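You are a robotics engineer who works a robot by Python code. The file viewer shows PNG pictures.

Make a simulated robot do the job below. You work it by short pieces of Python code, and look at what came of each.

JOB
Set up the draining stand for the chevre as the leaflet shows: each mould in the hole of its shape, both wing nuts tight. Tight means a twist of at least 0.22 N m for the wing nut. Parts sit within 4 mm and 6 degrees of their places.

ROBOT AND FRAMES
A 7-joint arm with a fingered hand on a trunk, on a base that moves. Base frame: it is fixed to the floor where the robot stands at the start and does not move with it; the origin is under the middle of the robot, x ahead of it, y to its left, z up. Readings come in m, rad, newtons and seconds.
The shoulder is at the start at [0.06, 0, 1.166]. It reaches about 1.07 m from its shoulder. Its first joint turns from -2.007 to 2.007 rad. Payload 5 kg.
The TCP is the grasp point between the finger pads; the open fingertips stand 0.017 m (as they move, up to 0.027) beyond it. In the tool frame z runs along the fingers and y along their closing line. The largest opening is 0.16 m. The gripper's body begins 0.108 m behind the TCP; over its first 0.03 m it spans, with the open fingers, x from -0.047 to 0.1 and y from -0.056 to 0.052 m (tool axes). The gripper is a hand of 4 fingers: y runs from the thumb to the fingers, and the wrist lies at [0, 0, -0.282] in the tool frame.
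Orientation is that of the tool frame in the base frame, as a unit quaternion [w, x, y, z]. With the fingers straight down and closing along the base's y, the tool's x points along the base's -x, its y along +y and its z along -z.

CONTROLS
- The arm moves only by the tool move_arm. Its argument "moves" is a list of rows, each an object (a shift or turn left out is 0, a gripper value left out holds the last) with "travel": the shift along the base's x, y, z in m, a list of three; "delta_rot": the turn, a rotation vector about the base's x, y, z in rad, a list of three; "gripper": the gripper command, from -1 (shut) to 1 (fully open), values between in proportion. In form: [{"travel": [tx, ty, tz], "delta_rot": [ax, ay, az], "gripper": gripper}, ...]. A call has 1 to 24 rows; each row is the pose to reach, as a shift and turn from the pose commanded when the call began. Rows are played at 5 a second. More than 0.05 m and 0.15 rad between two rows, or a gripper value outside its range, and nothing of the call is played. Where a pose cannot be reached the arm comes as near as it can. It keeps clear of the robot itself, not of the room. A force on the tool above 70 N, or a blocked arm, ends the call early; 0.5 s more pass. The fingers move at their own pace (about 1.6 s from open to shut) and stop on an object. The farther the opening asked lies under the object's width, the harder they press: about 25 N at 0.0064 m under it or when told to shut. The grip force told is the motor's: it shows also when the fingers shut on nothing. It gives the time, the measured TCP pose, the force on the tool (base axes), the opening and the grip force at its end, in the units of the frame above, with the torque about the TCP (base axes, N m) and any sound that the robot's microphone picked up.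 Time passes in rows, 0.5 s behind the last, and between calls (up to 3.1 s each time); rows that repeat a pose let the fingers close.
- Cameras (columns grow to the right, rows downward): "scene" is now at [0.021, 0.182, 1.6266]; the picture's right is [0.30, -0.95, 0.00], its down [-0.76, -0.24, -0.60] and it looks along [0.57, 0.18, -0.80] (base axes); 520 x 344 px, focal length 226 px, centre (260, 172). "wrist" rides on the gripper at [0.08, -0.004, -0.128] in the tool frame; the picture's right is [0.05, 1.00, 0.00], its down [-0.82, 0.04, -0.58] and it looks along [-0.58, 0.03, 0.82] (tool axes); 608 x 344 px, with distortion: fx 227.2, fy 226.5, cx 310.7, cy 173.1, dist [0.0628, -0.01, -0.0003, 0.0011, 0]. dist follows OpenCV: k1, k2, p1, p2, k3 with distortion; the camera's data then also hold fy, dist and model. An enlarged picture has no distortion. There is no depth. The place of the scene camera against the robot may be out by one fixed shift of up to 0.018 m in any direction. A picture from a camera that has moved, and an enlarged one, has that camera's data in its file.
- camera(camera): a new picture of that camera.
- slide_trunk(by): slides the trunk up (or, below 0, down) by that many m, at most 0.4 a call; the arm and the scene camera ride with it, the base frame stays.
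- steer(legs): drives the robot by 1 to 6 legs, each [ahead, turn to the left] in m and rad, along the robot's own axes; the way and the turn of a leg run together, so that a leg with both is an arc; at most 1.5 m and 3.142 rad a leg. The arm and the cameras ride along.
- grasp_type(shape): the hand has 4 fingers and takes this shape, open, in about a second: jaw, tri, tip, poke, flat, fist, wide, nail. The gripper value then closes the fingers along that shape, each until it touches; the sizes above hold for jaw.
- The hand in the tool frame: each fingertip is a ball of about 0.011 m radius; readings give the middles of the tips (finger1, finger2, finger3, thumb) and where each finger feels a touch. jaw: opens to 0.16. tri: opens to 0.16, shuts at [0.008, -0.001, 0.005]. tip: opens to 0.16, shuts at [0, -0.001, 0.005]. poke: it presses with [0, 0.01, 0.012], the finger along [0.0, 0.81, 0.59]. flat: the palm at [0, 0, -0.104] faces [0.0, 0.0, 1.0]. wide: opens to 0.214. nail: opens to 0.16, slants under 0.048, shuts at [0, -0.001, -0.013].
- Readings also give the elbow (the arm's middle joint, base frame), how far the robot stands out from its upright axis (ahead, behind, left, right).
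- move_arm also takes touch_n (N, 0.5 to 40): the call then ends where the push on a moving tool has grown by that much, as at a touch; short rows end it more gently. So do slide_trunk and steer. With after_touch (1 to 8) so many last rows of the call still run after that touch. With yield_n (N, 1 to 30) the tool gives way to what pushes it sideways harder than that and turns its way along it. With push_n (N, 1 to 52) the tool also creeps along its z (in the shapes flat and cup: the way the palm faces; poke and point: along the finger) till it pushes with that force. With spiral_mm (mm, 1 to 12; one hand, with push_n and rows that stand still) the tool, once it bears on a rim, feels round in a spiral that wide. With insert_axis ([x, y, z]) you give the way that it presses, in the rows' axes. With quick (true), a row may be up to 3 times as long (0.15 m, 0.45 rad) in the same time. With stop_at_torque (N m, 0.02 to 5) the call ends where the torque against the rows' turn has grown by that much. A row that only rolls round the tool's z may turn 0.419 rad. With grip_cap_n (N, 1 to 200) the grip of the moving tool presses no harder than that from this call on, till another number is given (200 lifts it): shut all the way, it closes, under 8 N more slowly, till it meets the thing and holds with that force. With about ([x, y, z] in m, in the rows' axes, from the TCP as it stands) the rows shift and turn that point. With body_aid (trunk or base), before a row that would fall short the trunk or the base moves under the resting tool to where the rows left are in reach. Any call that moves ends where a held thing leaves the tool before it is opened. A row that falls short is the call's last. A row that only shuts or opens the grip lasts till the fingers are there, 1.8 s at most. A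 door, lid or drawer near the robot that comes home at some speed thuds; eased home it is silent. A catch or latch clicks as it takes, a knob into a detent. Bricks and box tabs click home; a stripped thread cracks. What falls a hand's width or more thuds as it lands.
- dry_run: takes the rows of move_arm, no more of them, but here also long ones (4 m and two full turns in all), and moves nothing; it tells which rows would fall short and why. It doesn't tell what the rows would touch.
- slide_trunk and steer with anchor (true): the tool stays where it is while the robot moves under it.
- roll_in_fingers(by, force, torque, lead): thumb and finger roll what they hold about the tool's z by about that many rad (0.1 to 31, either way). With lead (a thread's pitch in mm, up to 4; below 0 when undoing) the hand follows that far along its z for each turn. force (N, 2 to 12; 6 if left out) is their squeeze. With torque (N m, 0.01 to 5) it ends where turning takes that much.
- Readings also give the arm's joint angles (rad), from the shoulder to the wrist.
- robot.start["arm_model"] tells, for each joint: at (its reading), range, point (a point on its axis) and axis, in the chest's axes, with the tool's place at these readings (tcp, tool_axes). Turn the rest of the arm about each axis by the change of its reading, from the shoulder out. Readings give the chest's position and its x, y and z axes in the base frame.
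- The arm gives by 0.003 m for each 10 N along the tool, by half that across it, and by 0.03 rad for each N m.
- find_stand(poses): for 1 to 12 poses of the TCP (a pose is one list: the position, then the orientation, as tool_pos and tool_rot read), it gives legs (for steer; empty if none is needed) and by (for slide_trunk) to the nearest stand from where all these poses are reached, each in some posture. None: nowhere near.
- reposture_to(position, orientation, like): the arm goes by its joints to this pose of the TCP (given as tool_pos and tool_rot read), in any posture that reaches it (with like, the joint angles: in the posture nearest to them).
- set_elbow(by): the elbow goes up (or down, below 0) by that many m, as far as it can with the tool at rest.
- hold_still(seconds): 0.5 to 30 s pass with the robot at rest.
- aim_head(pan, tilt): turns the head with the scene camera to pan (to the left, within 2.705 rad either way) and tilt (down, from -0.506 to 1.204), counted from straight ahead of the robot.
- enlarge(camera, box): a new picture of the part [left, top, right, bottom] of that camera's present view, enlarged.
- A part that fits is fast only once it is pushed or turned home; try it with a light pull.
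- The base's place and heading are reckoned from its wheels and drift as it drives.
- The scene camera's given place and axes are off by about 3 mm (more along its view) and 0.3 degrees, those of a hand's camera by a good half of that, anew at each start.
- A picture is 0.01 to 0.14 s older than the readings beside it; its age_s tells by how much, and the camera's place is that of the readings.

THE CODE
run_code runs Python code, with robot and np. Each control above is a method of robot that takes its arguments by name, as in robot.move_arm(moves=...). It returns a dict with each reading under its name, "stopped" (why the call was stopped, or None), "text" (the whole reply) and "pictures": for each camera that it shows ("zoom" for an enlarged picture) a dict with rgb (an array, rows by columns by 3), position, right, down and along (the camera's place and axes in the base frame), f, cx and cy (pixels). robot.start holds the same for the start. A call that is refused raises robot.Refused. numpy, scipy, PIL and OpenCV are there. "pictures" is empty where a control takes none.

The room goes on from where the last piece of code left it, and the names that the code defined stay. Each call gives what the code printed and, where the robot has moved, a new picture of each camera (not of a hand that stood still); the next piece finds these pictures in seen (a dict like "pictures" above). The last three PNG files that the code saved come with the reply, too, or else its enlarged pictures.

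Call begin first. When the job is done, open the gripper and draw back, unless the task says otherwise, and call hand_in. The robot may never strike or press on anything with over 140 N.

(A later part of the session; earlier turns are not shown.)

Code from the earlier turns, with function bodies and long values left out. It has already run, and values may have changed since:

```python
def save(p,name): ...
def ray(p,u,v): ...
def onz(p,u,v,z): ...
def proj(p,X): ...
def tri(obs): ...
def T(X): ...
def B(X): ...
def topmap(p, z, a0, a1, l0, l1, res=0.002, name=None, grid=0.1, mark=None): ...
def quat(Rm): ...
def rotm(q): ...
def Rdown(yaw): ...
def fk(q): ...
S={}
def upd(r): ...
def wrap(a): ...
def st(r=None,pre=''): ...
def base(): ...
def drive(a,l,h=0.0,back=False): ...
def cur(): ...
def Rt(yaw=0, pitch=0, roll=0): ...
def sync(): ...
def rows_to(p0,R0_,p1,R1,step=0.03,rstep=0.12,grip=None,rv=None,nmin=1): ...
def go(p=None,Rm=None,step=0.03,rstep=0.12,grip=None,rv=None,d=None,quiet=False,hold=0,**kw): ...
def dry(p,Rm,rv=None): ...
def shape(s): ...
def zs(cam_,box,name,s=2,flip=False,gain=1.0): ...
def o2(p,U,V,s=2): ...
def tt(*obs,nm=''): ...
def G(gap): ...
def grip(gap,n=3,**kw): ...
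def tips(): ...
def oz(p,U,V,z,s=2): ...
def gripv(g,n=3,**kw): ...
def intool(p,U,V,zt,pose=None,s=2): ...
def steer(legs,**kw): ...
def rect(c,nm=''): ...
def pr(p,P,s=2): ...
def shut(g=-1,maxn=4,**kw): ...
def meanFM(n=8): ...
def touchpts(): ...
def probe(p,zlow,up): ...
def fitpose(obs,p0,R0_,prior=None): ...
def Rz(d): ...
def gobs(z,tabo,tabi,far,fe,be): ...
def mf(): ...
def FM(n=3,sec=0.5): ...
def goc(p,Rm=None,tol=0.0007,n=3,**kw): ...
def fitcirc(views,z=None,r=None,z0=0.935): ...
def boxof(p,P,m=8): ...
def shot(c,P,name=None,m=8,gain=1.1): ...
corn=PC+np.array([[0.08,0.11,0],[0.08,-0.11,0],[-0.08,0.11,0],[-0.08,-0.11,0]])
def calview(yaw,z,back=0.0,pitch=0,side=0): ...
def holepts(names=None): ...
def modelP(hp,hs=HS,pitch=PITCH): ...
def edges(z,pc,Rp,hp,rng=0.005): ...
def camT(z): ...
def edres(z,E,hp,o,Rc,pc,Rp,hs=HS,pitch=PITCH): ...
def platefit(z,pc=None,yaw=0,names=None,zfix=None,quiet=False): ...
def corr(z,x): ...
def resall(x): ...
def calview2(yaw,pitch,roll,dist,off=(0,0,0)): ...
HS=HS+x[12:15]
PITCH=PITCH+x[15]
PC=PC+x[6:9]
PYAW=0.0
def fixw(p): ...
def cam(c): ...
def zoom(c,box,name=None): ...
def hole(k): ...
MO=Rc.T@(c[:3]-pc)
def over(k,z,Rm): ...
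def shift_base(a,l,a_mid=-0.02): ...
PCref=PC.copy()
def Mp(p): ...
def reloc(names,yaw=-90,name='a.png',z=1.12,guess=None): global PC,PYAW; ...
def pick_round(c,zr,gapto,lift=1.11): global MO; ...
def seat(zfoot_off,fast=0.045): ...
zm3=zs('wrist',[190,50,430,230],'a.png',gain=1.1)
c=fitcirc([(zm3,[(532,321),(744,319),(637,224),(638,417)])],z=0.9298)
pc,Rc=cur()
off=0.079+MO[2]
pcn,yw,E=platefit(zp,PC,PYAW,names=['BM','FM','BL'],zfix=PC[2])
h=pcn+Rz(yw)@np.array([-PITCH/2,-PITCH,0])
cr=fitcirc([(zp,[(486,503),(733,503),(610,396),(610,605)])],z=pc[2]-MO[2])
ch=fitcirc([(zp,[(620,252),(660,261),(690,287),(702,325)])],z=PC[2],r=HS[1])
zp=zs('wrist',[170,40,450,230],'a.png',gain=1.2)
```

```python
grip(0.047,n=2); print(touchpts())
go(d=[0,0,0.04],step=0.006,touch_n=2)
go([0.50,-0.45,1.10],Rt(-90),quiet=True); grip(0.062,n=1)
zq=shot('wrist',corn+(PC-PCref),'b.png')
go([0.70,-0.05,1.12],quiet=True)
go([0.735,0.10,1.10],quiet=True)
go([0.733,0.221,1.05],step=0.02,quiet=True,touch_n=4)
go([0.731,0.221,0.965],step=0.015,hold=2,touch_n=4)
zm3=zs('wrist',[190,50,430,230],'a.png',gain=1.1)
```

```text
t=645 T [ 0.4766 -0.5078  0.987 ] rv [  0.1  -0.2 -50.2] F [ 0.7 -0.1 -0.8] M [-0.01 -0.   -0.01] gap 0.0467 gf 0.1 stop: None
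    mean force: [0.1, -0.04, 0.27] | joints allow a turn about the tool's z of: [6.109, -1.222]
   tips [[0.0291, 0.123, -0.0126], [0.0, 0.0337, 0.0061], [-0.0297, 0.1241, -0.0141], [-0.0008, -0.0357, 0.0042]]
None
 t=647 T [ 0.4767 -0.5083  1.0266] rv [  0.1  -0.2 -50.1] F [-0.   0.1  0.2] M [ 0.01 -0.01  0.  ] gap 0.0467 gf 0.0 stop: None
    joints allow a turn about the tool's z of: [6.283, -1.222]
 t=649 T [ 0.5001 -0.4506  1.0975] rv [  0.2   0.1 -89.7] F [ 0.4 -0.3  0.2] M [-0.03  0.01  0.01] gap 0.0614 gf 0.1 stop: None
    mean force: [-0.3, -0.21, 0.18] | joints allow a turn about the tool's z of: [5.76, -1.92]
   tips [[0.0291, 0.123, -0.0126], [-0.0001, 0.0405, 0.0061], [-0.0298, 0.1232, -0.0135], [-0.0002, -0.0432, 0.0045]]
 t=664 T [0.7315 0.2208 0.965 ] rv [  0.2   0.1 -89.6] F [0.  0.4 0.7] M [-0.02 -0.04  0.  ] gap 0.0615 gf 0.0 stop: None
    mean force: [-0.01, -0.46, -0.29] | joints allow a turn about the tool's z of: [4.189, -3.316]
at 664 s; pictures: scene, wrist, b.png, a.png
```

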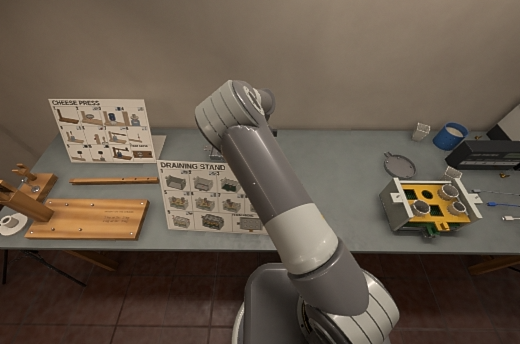

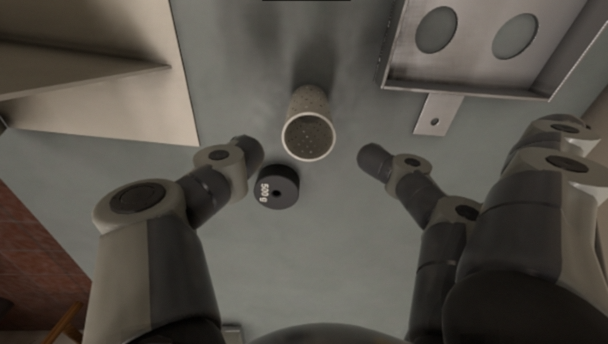

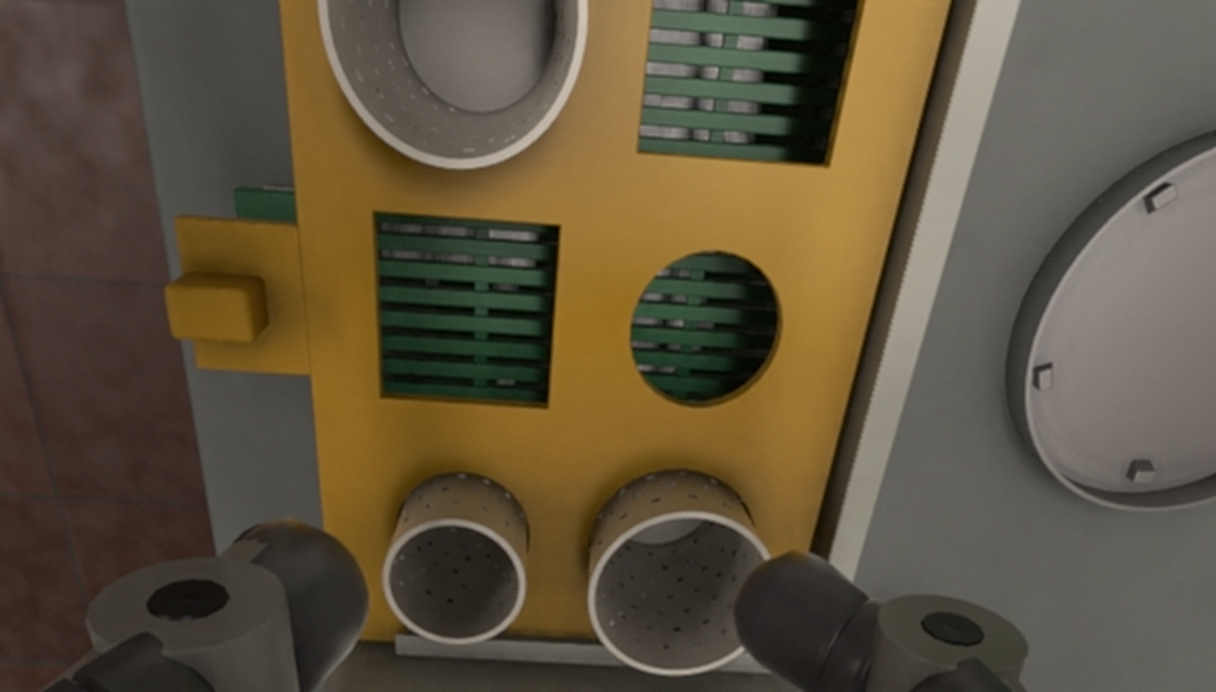

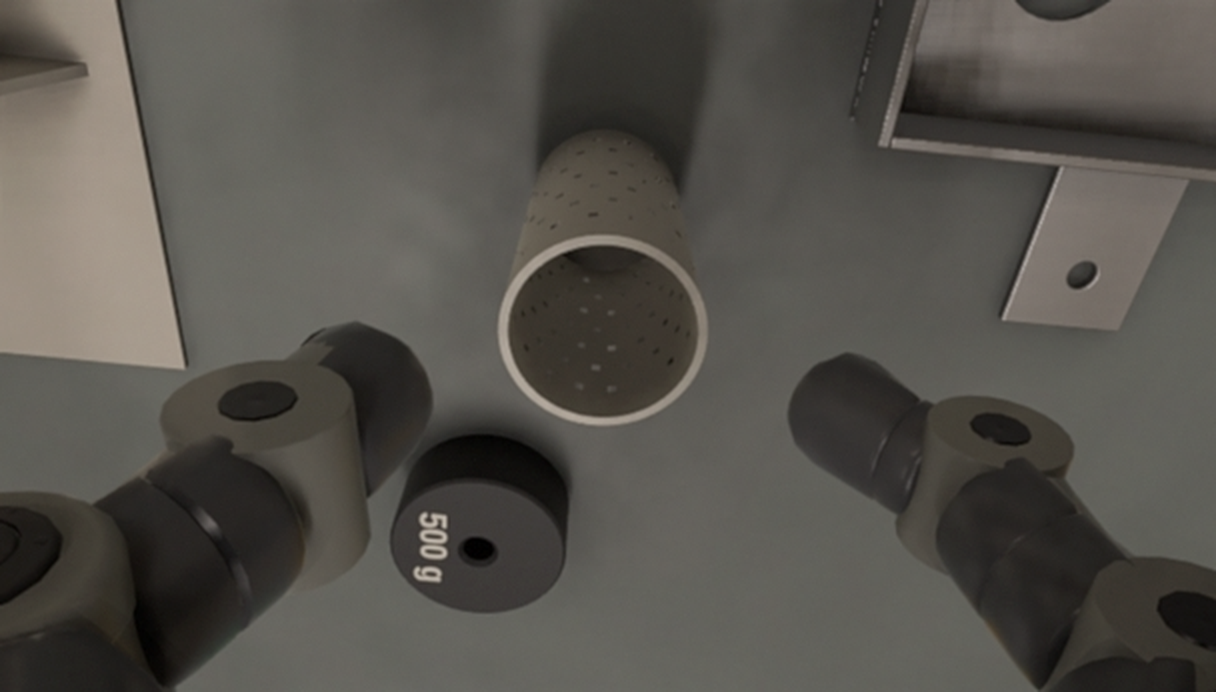

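```python
pcn,yw,E=platefit(zq,PC,PYAW,names=['BM','FM','BL'],zfix=PC[2]); PC=pcn; PYAW=yw
c=fitcirc([(zm3,[(498,330),(708,328),(603,234),(604,426)])],z=0.9298)
pick_round(c,0.9308,0.028,lift=1.10)
go([0.73,0.0,1.11],quiet=True)
Rm=Rt(-90)
go(over('BM',1.11,Rm),Rm,quiet=True)
go(over('BM',1.039,Rm),Rm,step=0.01,touch_n=2,hold=2); print(S['joint angles'])
zp=zs('wrist',[230,30,410,200],'a.png',gain=1.2)
```

```text
plate [ 0.5088 -0.4394  0.957 ] yaw -0.65 n 72 med 0.09 mm
circle [0.7296 0.2193 0.9298 0.0209] rms 0.07
 t=668 T [0.7309 0.2186 0.9289] rv [  0.    0.  -89.6] F [-0.5  0.2  0.1] M [ 0.04 -0.    0.  ] gap 0.0615 gf 0.0 stop: None
    joints allow a turn about the tool's z of: [4.014, -3.316]
 t=670 T [0.7308 0.2186 0.9286] rv [  0.    0.  -89.6] F [-0.5  0.4 -0.2] M [-0.    0.01  0.  ] gap 0.0379 gf 7.9 stop: None
    mean force: [0.01, -0.05, 0.03] | touch: [-, [-0.002, 0.0205, 0.0058], -, [0.001, -0.0206, 0.0032]] | joints allow a turn about the tool's z of: [4.014, -3.316]
   tips [[0.0309, 0.099, 0.0035], [-0.0002, 0.0278, 0.0057], [-0.0295, 0.1045, 0.0006], [0.0002, -0.032, 0.0038]]
MO [ 0.0007 -0.0016 -0.0022] [None, array([0.7513, 0.2168, 0.9228]), None, array([0.7102, 0.2195, 0.9254])]
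 t=673 T [0.7315 0.2198 1.1006] rv [  0.    0.1 -89.6] F [0.1 0.  0.5] M [-0.01  0.02 -0.03] gap 0.0379 gf 8.1 stop: None
    touch: [-, [-0.0013, 0.0197, 0.0063], -, [0.0002, -0.0215, 0.0041]] | joints allow a turn about the tool's z of: [4.712, -3.142]
 t=682 T [ 0.5443 -0.44    1.0379] rv [  0.    0.1 -89.6] F [-1.5  0.3  0.8] M [ 0.01 -0.02 -0.01] gap 0.0379 gf 7.7 stop: None
    mean force: [0.06, 0.06, -0.21] | touch: [-, [-0.0009, 0.0203, 0.0059], -, [0.0008, -0.0206, 0.0042]] | joints allow a turn about the tool's z of: [5.585, -2.094]
[0.463, 0.962, -0.717, 1.351, 0.311, 1.262, -1.634]
at 682 s; pictures: scene, wrist, a.png
```

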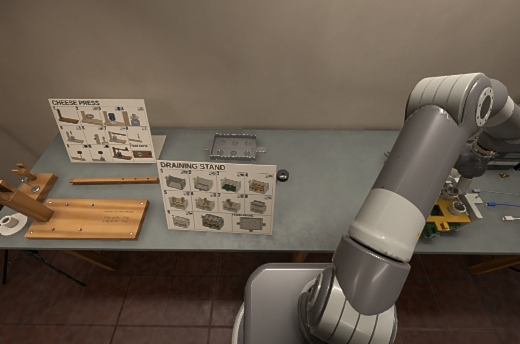

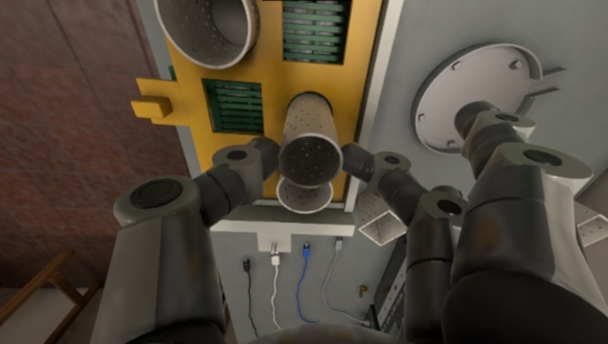

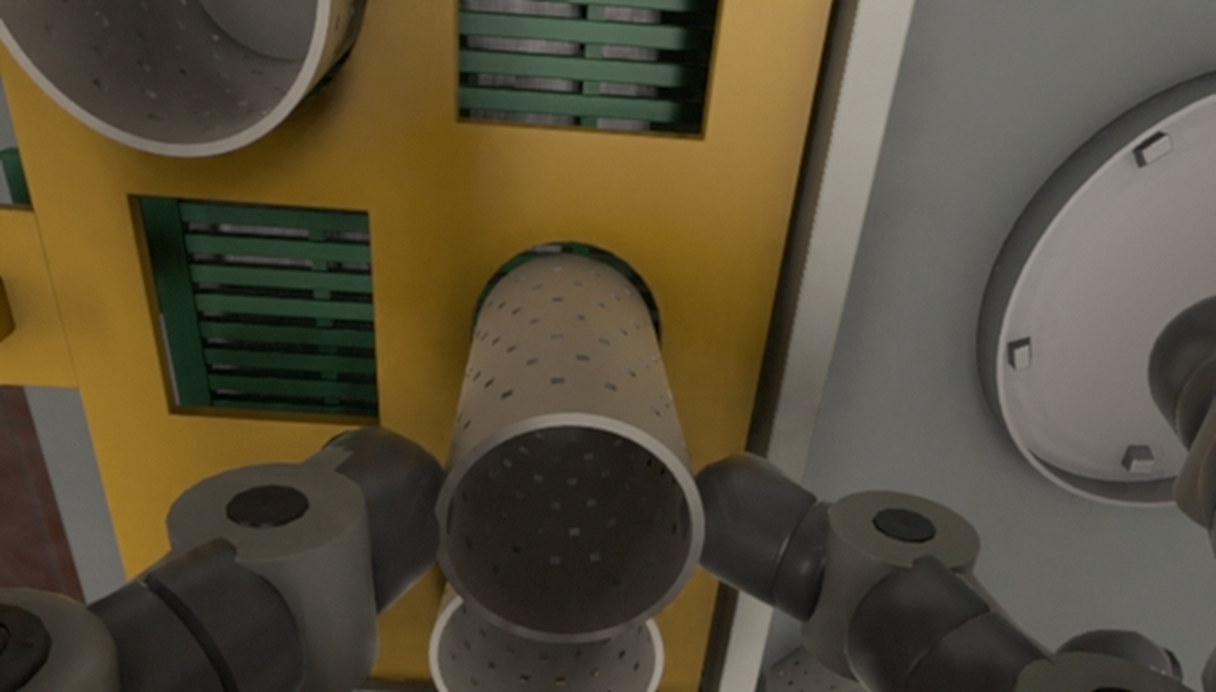

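```python
off=0.0775
go(d=[0.0006,0,-0.002],quiet=True)
go(d=[0,0,-0.012],step=0.0012,touch_n=2)
if not S['stopped']: seat(off,fast=0.028)
zp=zs('wrist',[170,40,450,230],'a.png',gain=1.2)
if cur()[0][2]<0.990:
    grip(0.048,n=2); print(touchpts())
    go(d=[0,0,0.04],step=0.006,touch_n=2)
    go([0.49,-0.42,1.12],Rt(-90),quiet=True); grip(0.16,n=1)
    zq=shot('wrist',corn+(PC-PCref),'b.png')
```

```text
t=685 T [ 0.5451 -0.4402  1.0253] rv [  0.    0.1 -89.6] F [-0.4 -0.6  0.4] M [-0.    0.01  0.01] gap 0.0379 gf 8.4 stop: None
    touch: [-, [-0.0012, 0.0198, 0.0061], -, [0.0012, -0.0213, 0.0047]] | joints allow a turn about the tool's z of: [5.585, -2.094]
 t=688 T [ 0.544  -0.4393  0.9975] rv [  0.    0.1 -89.6] F [-0.1  0.6 -0.5] M [ 0.    0.   -0.02] gap 0.0379 gf 7.9 stop: None
    touch: [-, [-0.0014, 0.0199, 0.0061], -, [0.0005, -0.0209, 0.0039]] | joints allow a turn about the tool's z of: [5.411, -2.094]
 t=691 T [ 0.5446 -0.4396  0.9878] rv [  0.    0.1 -89.6] F [ 0.4 -0.   1.1] M [-0.05  0.02  0.02] gap 0.0379 gf 8.0 stop: stopped in row 12: the force on the tool changed by as much as was asked; the commanded pose now lies on the row's line, as far along as the tool got
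    touch: [-, [-0.0013, 0.0197, 0.0061], -, [0.0008, -0.0212, 0.0034]] | joints allow a turn about the tool's z of: [5.411, -2.094] | stopped in row 12: the force on the tool changed by as much as was asked; the commanded pose now lies on the row's line, as far along as the tool got
foot z 0.9103 [None, array([ 0.5643, -0.4407,  0.9817]), None, array([ 0.5233, -0.4389,  0.9844])]
 t=692 T [ 0.5446 -0.4397  0.9875] rv [  0.    0.1 -89.6] F [-0.4 -0.   0.4] M [ 0.01  0.   -0.01] gap 0.0481 gf 0.1 stop: None
    mean force: [-0.03, -0.31, 0.37] | joints allow a turn about the tool's z of: [5.411, -2.094]
   tips [[0.0293, 0.1236, -0.0141], [-0.0002, 0.0334, 0.0063], [-0.03, 0.1242, -0.014], [-0.0001, -0.0355, 0.0042]]
None
 t=694 T [ 0.5452 -0.4405  1.0256] rv [  0.    0.1 -89.6] F [-0.1  0.5  0.3] M [-0.    0.01  0.  ] gap 0.0482 gf 0.1 stop: None
    joints allow a turn about the tool's z of: [5.585, -2.094]
 t=697 T [ 0.4915 -0.4212  1.1194] rv [  0.2   0.1 -90.2] F [-0.   0.3 -0.1] M [ 0.03 -0.04 -0.02] gap 0.1591 gf 0.1 stop: None
    mean force: [-0.05, -0.06, 0.24] | joints allow a turn about the tool's z of: [5.934, -1.92]
   tips [[0.0309, 0.1218, -0.0117], [0.0001, 0.0917, 0.0053], [-0.0298, 0.122, -0.013], [0.0003, -0.0927, 0.0042]]
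at 697 s; pictures: scene, wrist, a.png, b.png
```

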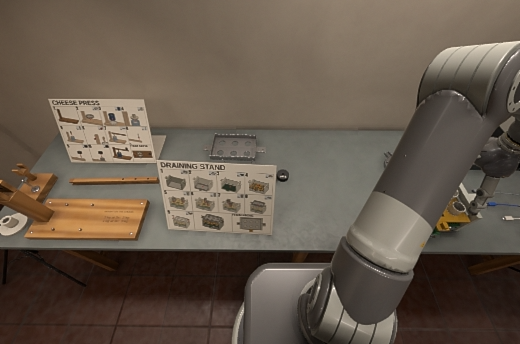

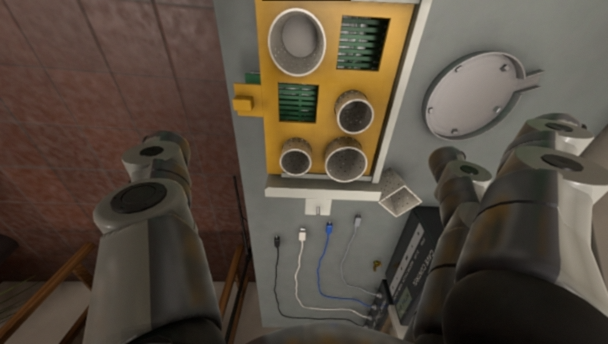

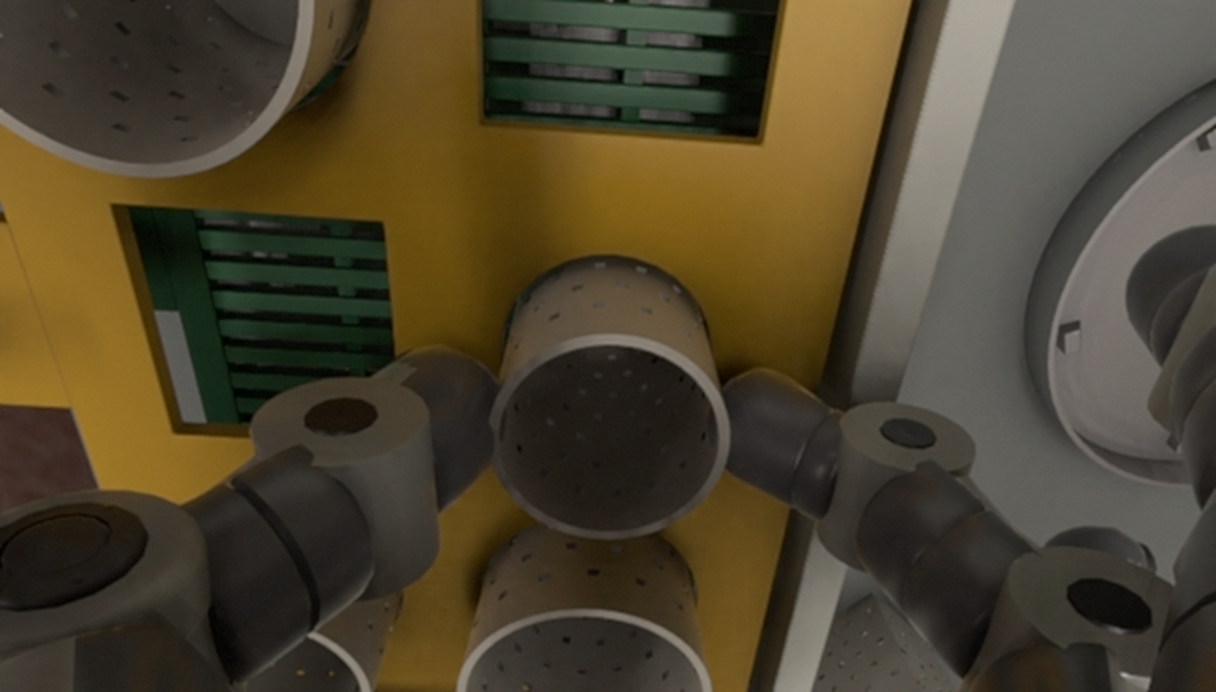

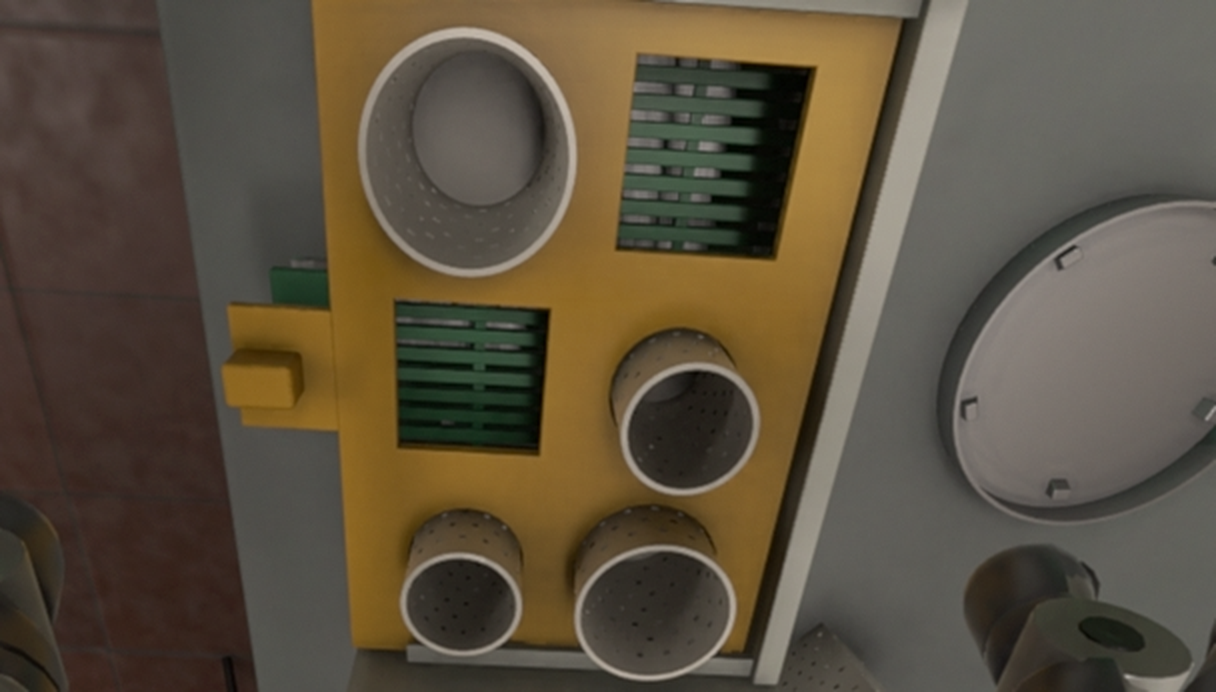

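```python
go([0.45,-0.02,1.23],Rt(-90),quiet=True)
shift_base(0.16,-0.62)
r=upd(robot.slide_trunk(by=-0.08)); sync()
zp=reloc(['BL','FM'],name='a.png',guess=[0.524,-0.442,0.957])
print(S['joint angles'],base())
```

```text
[[-0.08935652454975743, 0.0], [0.0, 1.5677963267948964], [-0.6851405595798723, 0.0], [0.0, -1.5707963267948966], [0.18, 0.0]]
 t=714 T [ 0.5743 -0.6893  1.2281] rv [  0.1   0.2 -89.7] F [ 1.  -0.3 -0.2] M [0.02 0.02 0.01] gap 0.1597 gf 0.2 stop: None
base (array([ 0.1931, -0.6052]), 0.0129999999999999)
coarse (np.float64(0.9826760167718341), array([ 0.524, -0.442,  0.957]), np.float64(-1.6519940380987859))
plate [ 0.5246 -0.4417  0.9571] yaw -1.10 n 56 med 0.10 mm
[-0.803, -0.14, -0.194, 2.309, -0.342, 1.136, 0.339] (array([ 0.1929, -0.6052]), 0.0129999999999999)
at 718 s; pictures: scene, wrist, a.png
```

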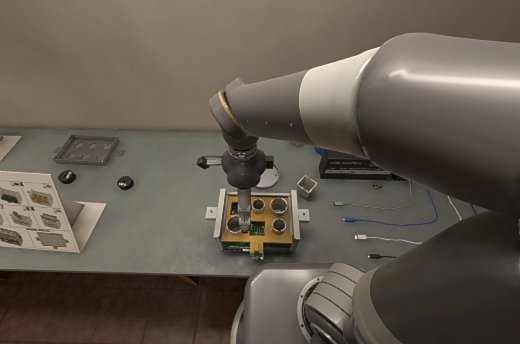

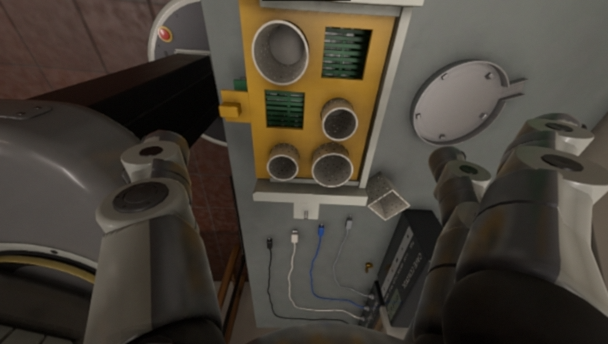

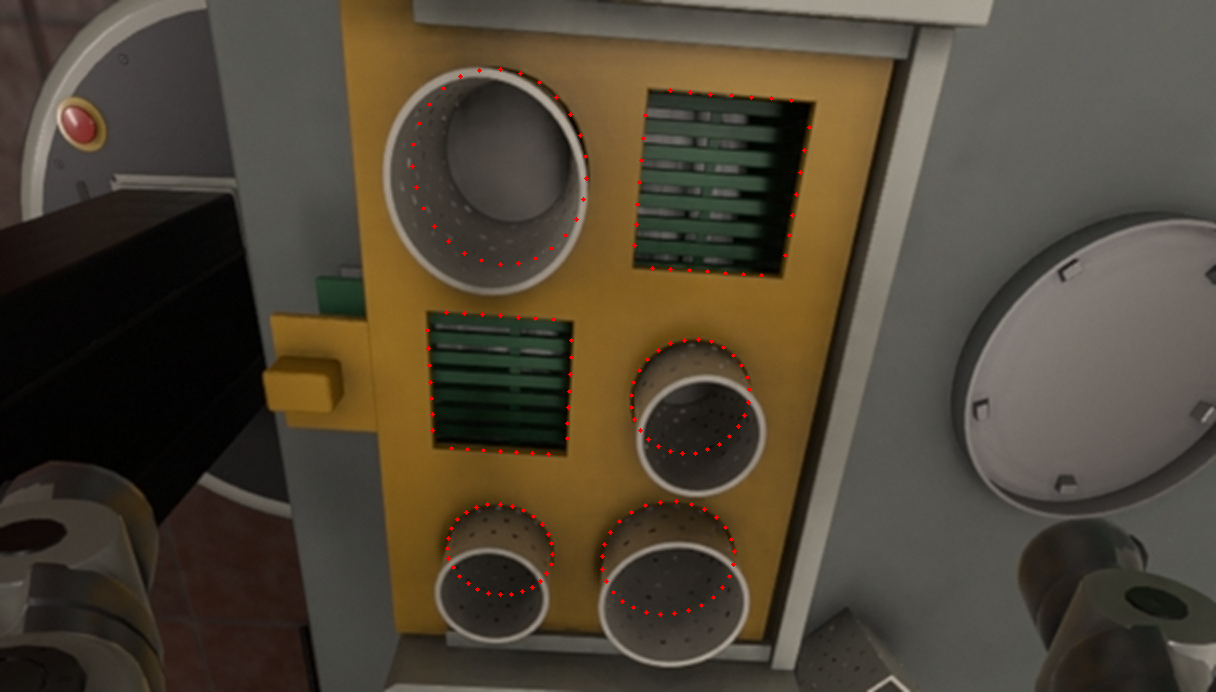

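```python
go([0.68,-0.62,1.07],Rt(-45),hold=2)
zs1=zs('wrist',[200,20,420,170],'a.png',gain=1.2)
```

```text
t=721 T [ 0.6784 -0.6204  1.0683] rv [  0.2  -0.1 -45. ] F [-0.1 -0.6 -0.2] M [-0.02 -0.01 -0.03] gap 0.1597 gf 0.1 stop: None
    mean force: [0.38, 0.03, -0.31] | joints allow a turn about the tool's z of: [6.109, -1.92]
at 721 s; pictures: scene, wrist, a.png
```

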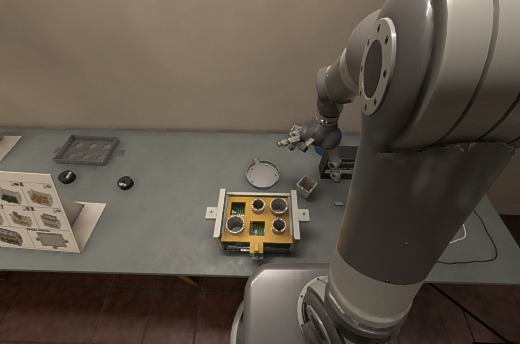

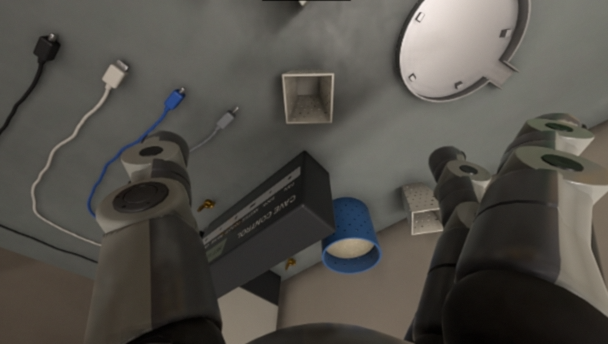

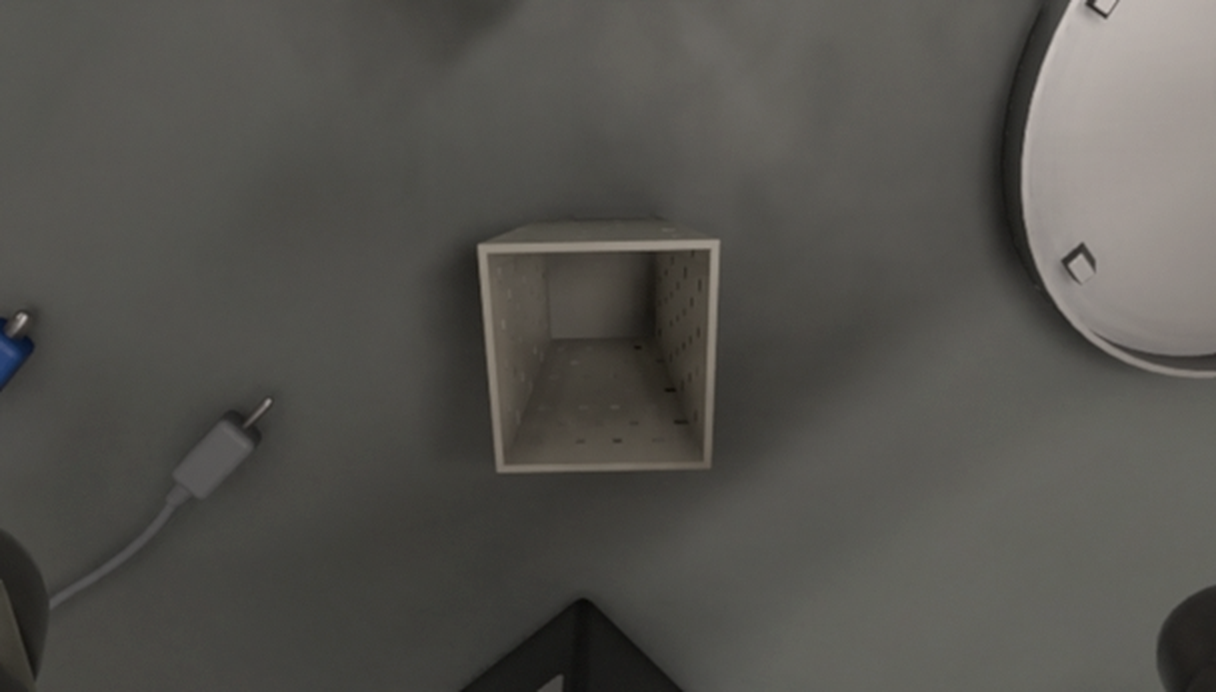

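```python
ZR=0.9305
sq=np.array([oz(zs1,*u,ZR) for u in [(477,244),(720,239),(711,468),(497,472)]]); rect(sq,'rim')
print('foot',[oz(zs1,*u,0.851) for u in [(535,222),(668,219)]])
def sqpose(sq):
    e=[sq[(i+1)%4]-sq[i] for i in range(4)]
    an=np.degrees(np.angle(np.sum([np.exp(4j*np.arctan2(x[1],x[0])) for x in e]))/4)
    return sq.mean(0),an,np.mean([np.linalg.norm(x) for x in e])
sc_,an,sz=sqpose(sq); print(sc_,an,sz)
nrm=an if an>0 else an+90   # outward normal of the back-left face
n=Rz(nrm)@[1,0,0]
grip(0.018,n=2)
pw=sc_+n*(sz/2-0.002)+n*0.0012
go([pw[0],pw[1],0.965],Rt(nrm-90),step=0.015,hold=2)
zs2=zs('wrist',[200,60,420,210],'a.png',gain=1.2); print(tips())
```

```text
rim centre [ 0.6791 -0.6258  0.9305] sides [0.056, 0.0558, 0.0557, 0.0558] angles [-41.13, -41.29, -41.14, -41.0]
foot [array([ 0.6531, -0.6293,  0.851 ]), array([ 0.6791, -0.5995,  0.851 ])]
[ 0.6791 -0.6258  0.9305] -41.14121764259763 0.05582460141422831
 t=724 T [ 0.6782 -0.6201  1.0684] rv [  0.3   0.  -45.2] F [-0.1 -0.   0.1] M [-0.01 -0.06 -0.01] gap 0.0171 gf 0.0 stop: None
    mean force: [0.14, 0.04, -0.09] | joints allow a turn about the tool's z of: [6.109, -1.92]
   tips [[0.0297, 0.124, -0.0148], [0.0004, 0.0171, 0.0059], [-0.0302, 0.1227, -0.0125], [0.0, -0.0223, 0.0042]]
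 t=726 T [ 0.6956 -0.605   0.965 ] rv [ -0.2   0.1 -41.3] F [0.3 0.2 0.1] M [-0.    0.03  0.01] gap 0.0161 gf 0.1 stop: None
    mean force: [-0.42, 0.43, -0.15] | joints allow a turn about the tool's z of: [5.76, -2.618]
[[ 0.7534 -0.4934  0.977 ]
 [ 0.708  -0.5907  0.9581]
 [ 0.8009 -0.5307  0.9791]
 [ 0.6816 -0.6215  0.9603]]
at 726 s; pictures: scene, wrist, a.png
```

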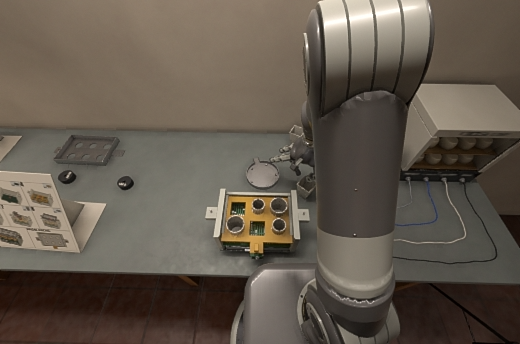

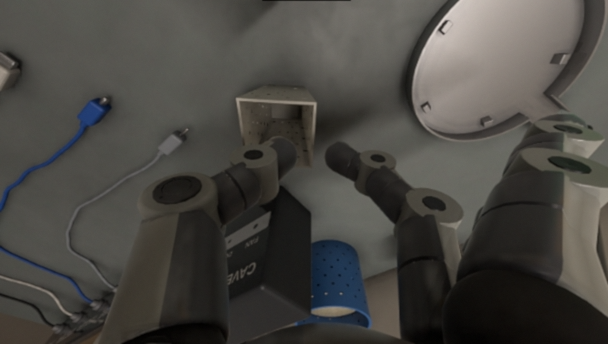

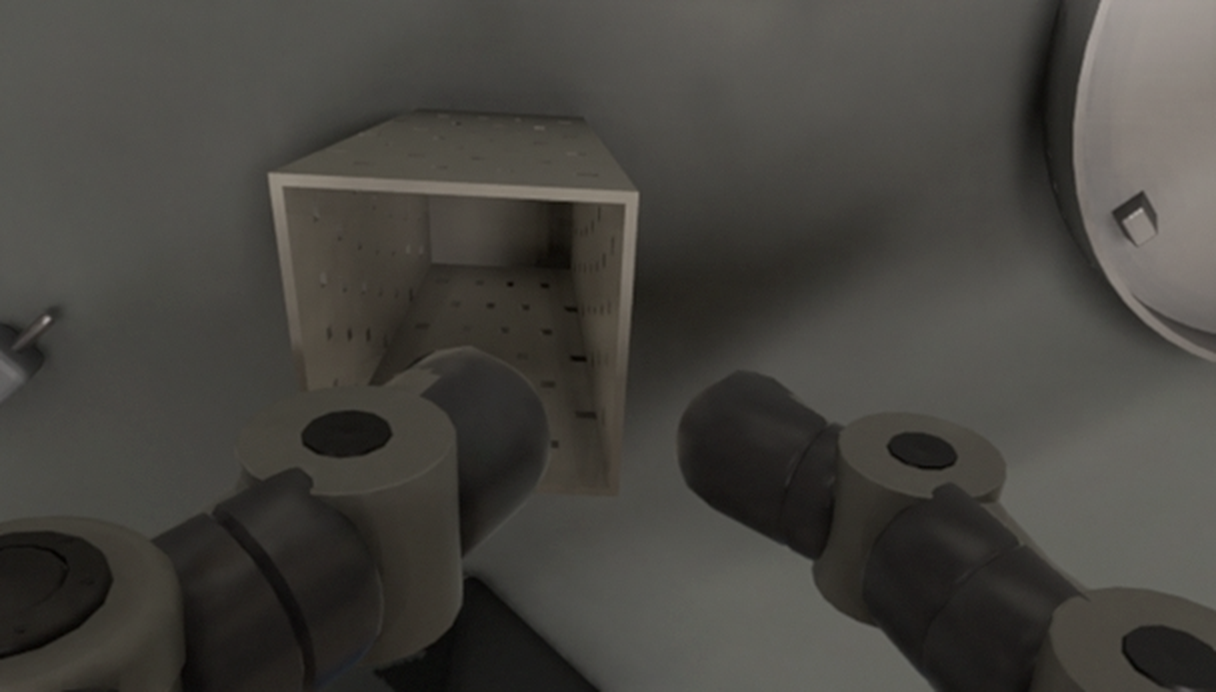

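```python
c3=[oz(zs2,*u,ZR) for u in [(269,173),(639,192),(619,496)]]; print(c3, sq)
wm=(c3[1]+c3[2])/2; pw=wm-n*0.002+n*0.0015
go([pw[0],pw[1],0.9280],step=0.004,touch_n=1.5,hold=1)
print(cur()[0]-pw,tips())
zs3=zs('wrist',[200,60,420,210],'a.png',gain=1.2)
if not S['stopped']:
    shut(-1,grip_cap_n=8); print(touchpts())
    zs4=zs('wrist',[200,60,420,210],'b.png',gain=1.2)
    go(d=[0,0,0.015],step=0.004,hold=3)
    zs5=zs('wrist',[200,60,420,210],'c.png',gain=1.2)
```

```text
[array([ 0.6412, -0.6267,  0.9305]), array([ 0.6776, -0.5851,  0.9305]), array([ 0.719 , -0.6215,  0.9305])] [[ 0.6397 -0.6286  0.9305]
 [ 0.6766 -0.5864  0.9305]
 [ 0.7185 -0.6232  0.9305]
 [ 0.6818 -0.6652  0.9305]]
 t=728 T [ 0.6984 -0.6039  0.9263] rv [ -0.2   0.1 -41.3] F [0.9 0.3 0.2] M [0.01 0.03 0.01] gap 0.0161 gf 0.0 stop: None
    joints allow a turn about the tool's z of: [5.585, -2.618]
[ 0.0004 -0.0002 -0.0042] [[ 0.7562 -0.4923  0.9383]
 [ 0.7108 -0.5895  0.9194]
 [ 0.8037 -0.5296  0.9404]
 [ 0.6844 -0.6204  0.9216]]
 t=730 T [ 0.6983 -0.6039  0.9264] rv [ -0.1   0.  -41.3] F [-0.1 -0.7  0.3] M [ 0.   -0.03  0.  ] gap 0.0 gf 7.8 stop: None
    mean force: [0.08, -0.04, 0.12] | touch: [-, [0.0003, 0.0011, 0.0049], -, [0.0005, -0.0011, 0.0053]] | joints allow a turn about the tool's z of: [5.585, -2.618]
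   tips [[0.0298, 0.1048, 0.0], [0.0002, 0.0089, 0.006], [-0.0301, 0.1063, -0.0013], [-0.0005, -0.0113, 0.004]]
[None, array([ 0.6988, -0.6029,  0.9215]), None, array([ 0.6972, -0.6045,  0.9211])]
 t=732 T [ 0.6987 -0.603   0.9429] rv [ -0.1   0.  -41.3] F [-0.6 -0.1 -0.5] M [0.04 0.03 0.  ] gap 0.0 gf 8.1 stop: None
    mean force: [-0.47, 0.35, -0.69] | touch: [-, [-0.0001, 0.0011, 0.0043], -, [0.0002, -0.0012, 0.0046]] | joints allow a turn about the tool's z of: [5.76, -2.618]
at 732 s; pictures: scene, wrist, a.png, b.png, c.png
```

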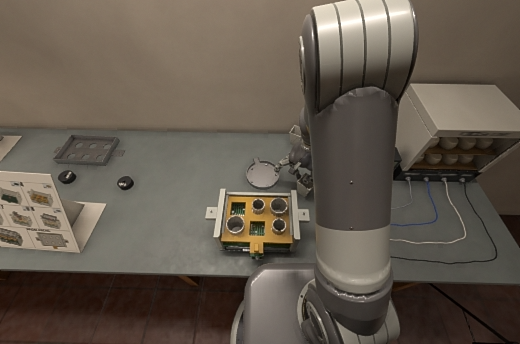

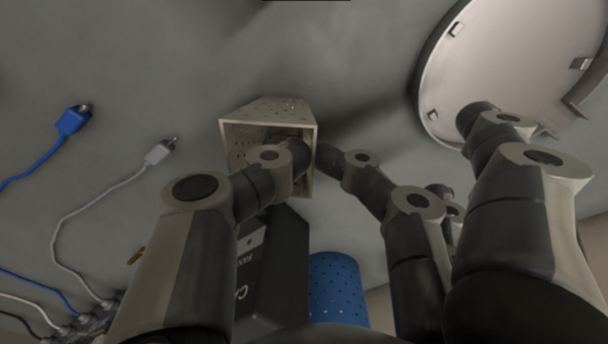

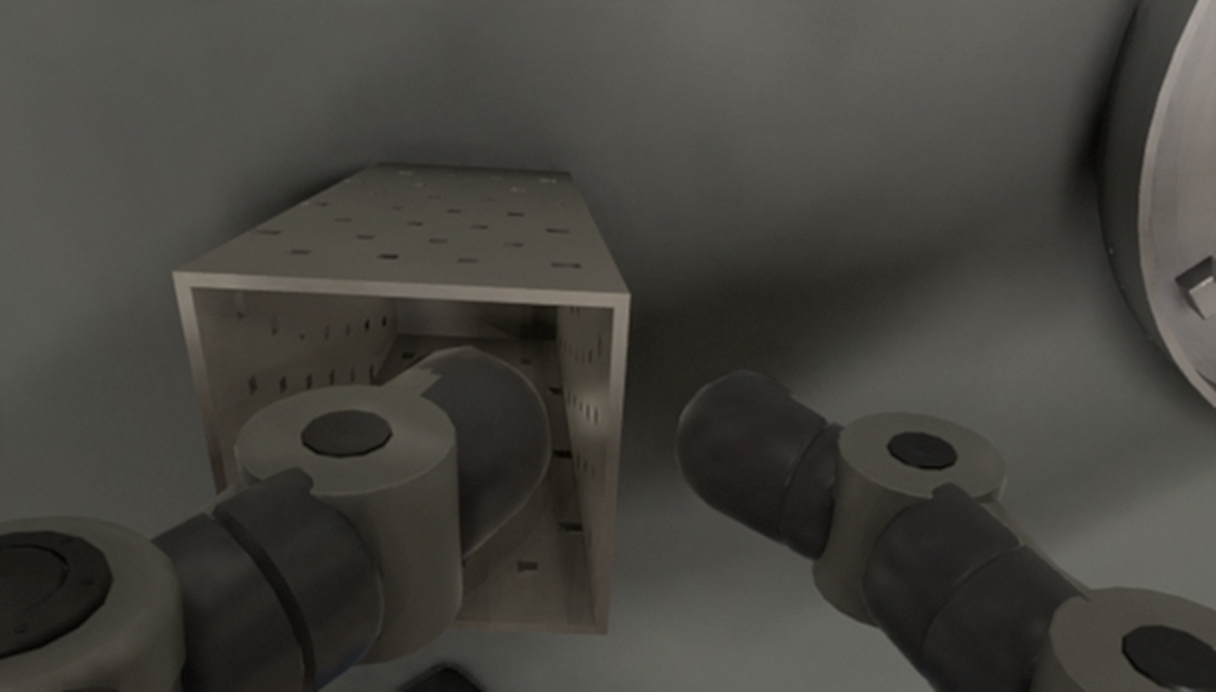

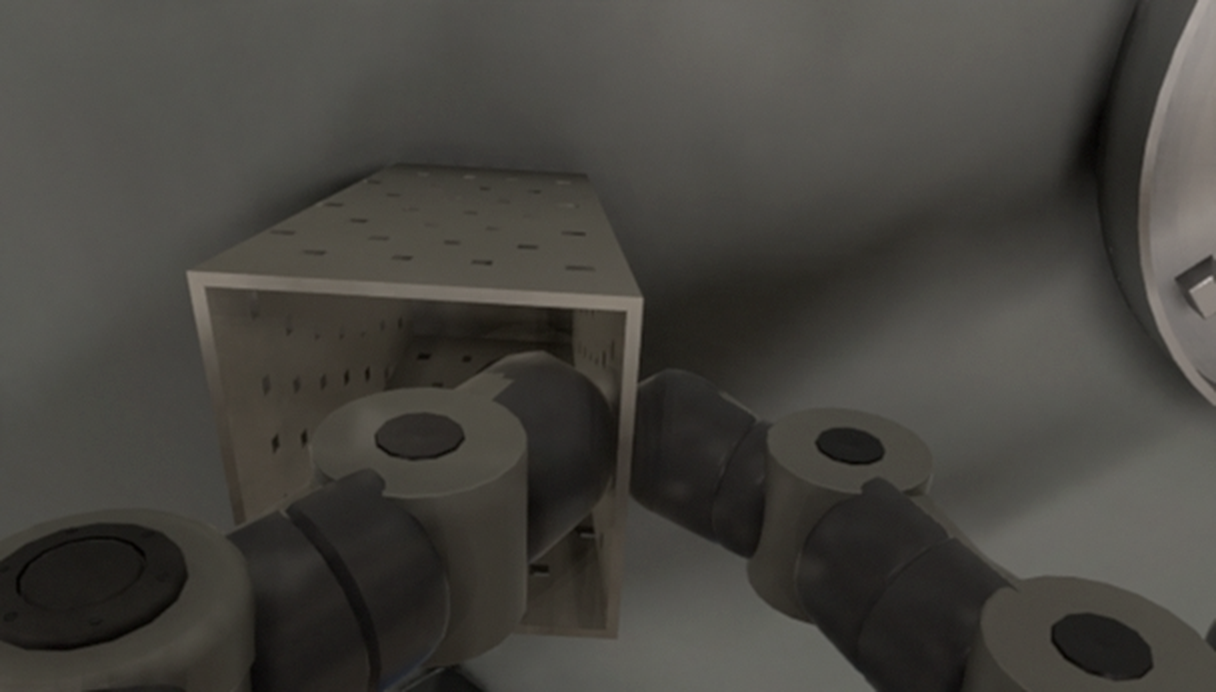

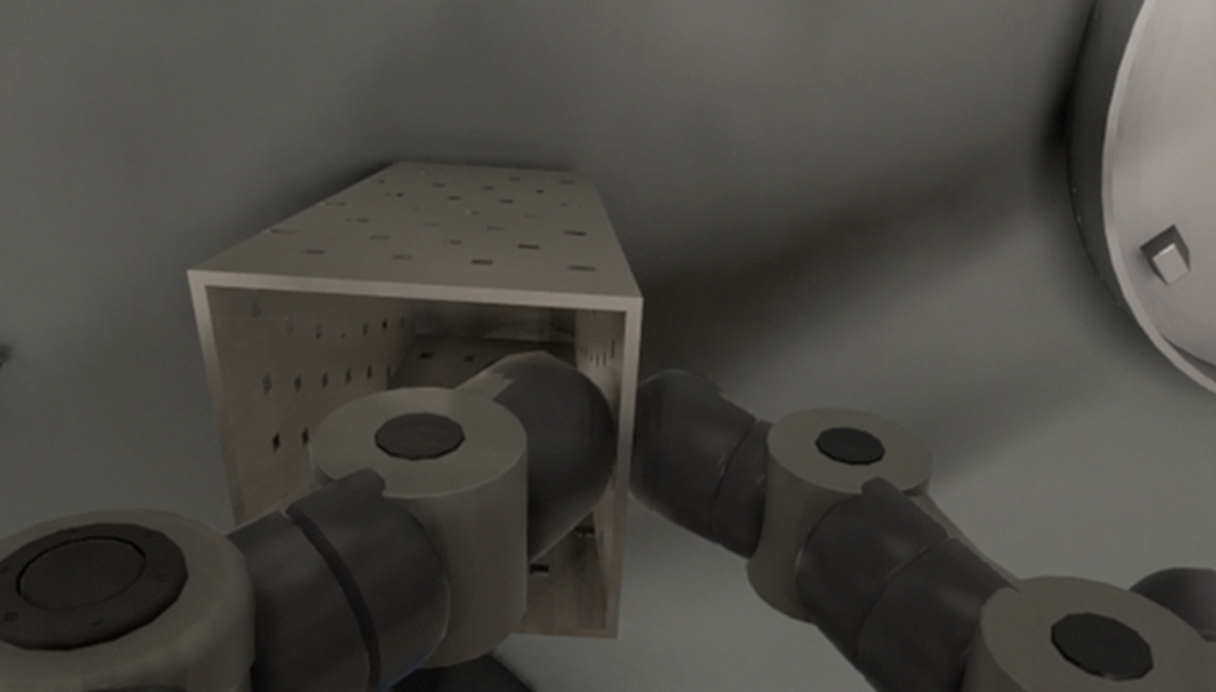

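```python
SR=0.0279; SF=0.0197; SH=0.0795
def sqfit(z,uvs,guess_p,guess_R):
    P=[(-SR,SR,0),(SR,SR,0),(SR,-SR,0),(-SF,SF,-SH),(SF,SF,-SH)]
    return fitpose([(z,*u,p) for u,p in zip(uvs,P)],guess_p,guess_R)
pm,Rm_=sqfit(zs5,[(187,270),(644,297),(617,638),(403,162),(588,173)],np.array([0.68,-0.625,0.947]),Rz(nrm))
pc,Rc=cur(); HP=Rc.T@(pm-pc); HR=Rc.T@Rm_; print(HP)
def place_pose(k,zrim,myaw):
    Rm=Rz(myaw+PYAW)@HR.T; h=hole(k); h[2]=zrim
    return h-Rm@HP,Rm
go([0.70,-0.60,1.11],step=0.02,quiet=True)
p,Rm=place_pose('BL',1.115,0); go(p,Rm,quiet=True)
p,Rm=place_pose('BL',1.043,0); go(p,Rm,step=0.01,touch_n=2,hold=2); print(S['joint angles'])
zp=zs('wrist',[170,20,410,200],'a.png',gain=1.2)
```

```text
fit [ 0.6834 -0.6253  0.944 ] rv [ 0.85 -1.81  0.04] rms mm 0.75
[-0.0033 -0.0269 -0.001 ]
 t=740 T [ 0.5853 -0.3698  1.0415] rv [ -0.8   2.3 -91.1] F [ 0.2  0.5 -0.5] M [0.02 0.01 0.  ] gap 0.0 gf 8.1 stop: None
    mean force: [-0.01, 0.27, -0.57] | touch: [-, [0.0, 0.0026, 0.0051], -, [0.0005, -0.0008, 0.0052]] | joints allow a turn about the tool's z of: [4.712, -3.316]
[-0.901, 0.194, -0.356, 2.183, -0.105, 0.932, 0.239]
at 740 s; pictures: scene, wrist, a.png
```

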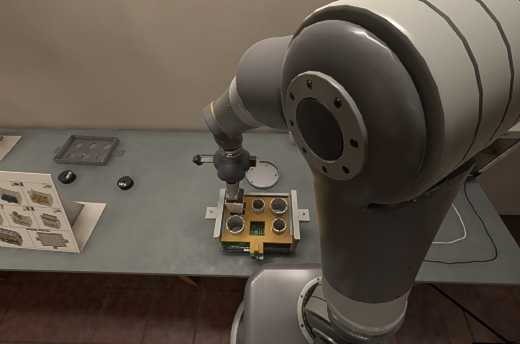

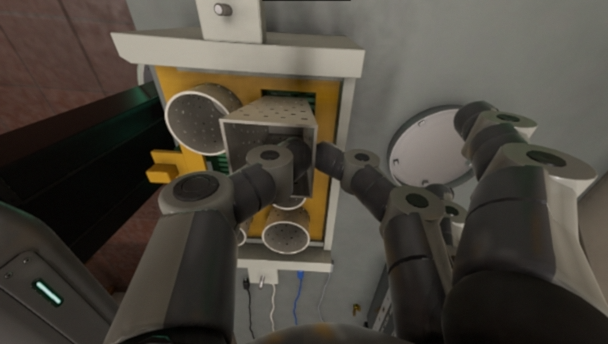

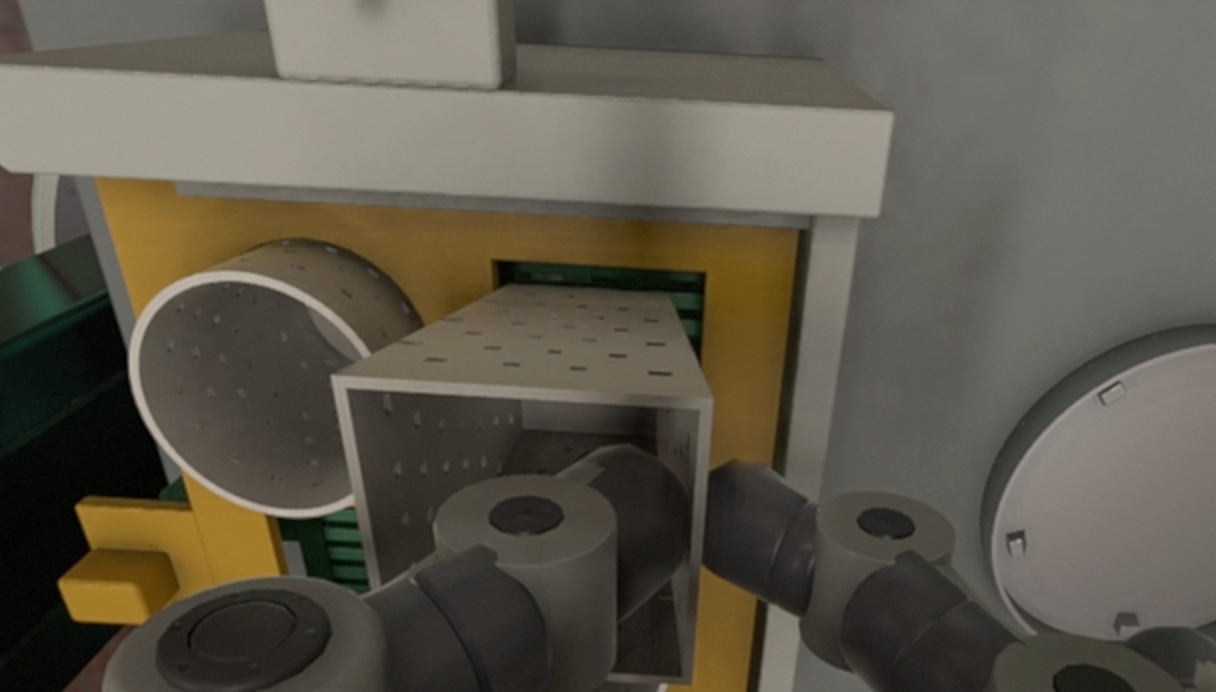

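```python
f=[oz(zs4,*u,0.851) for u in [(398,163),(586,174)]]; r_=[oz(zs4,*u,ZR) for u in [(187,270),(644,297),(617,638)]]
print(f,np.linalg.norm(f[0]-f[1]),r_,np.linalg.norm(r_[0]-r_[1]),np.linalg.norm(r_[2]-r_[1]))
cen=(r_[0]+r_[2])/2; print([Rz(nrm).T@(x-cen) for x in f+r_])
print([Rz(nrm).T@(oz(zs3,*u,0.851)-cen) for u in [(379,163),(569,173)]])
```

```text
[array([ 0.657 , -0.6234,  0.851 ]), array([ 0.6804, -0.597 ,  0.851 ])] 0.03532505560788848 [array([ 0.6419, -0.6253,  0.9305]), array([ 0.6787, -0.5842,  0.9305]), array([ 0.7201, -0.6209,  0.9305])] 0.05516164839016402 0.05531101295310408
[array([-0.016 ,  0.0179, -0.0795]), array([ 0.0193,  0.0176, -0.0795]), array([-0.0274,  0.028 ,  0.    ]), array([0.0278, 0.0273, 0.    ]), array([ 0.0274, -0.028 ,  0.    ])]
[array([-0.0194,  0.0176, -0.0795]), array([ 0.0163,  0.0176, -0.0795])]
at 740 s; pictures: none, as the robot has not moved
```

```python
SR=0.0276; SF=0.0177
pm,Rm_=sqfit(zp,[(332,376),(712,399),(692,683),(512,284),(668,293)],np.array([0.558,-0.374,1.043]),Rz(PYAW))
pc,Rc=cur(); HP=Rc.T@(pm-pc); HR=Rc.T@Rm_; print(HP)
hc=[oz(zp,*u,PC[2]) for u in [(492,260),(707,271)]]; d=hc[1]-hc[0]; print(hc,np.degrees(np.arctan2(d[1],d[0])),np.linalg.norm(d))
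print('hole centre',(hc[0]+hc[1])/2+Rz(PYAW)@[0,-HS[0],0],hole('BL'),'foot',pm+Rm_@[0,0,-SH])
```

```text
fit [ 0.5578 -0.3723  1.0447] rv [ 1.41  0.03 -0.05] rms mm 0.06
[-0.0029 -0.0275 -0.0023]
[array([ 0.5345, -0.3494,  0.9571]), array([ 0.5842, -0.35  ,  0.9571])] -0.6975528991096942 0.049731003412002844
hole centre [ 0.5589 -0.3743  0.9571] [ 0.5597 -0.3747  0.9571] foot [ 0.5578 -0.3703  0.9653]
at 740 s; pictures: none, as the robot has not moved
```

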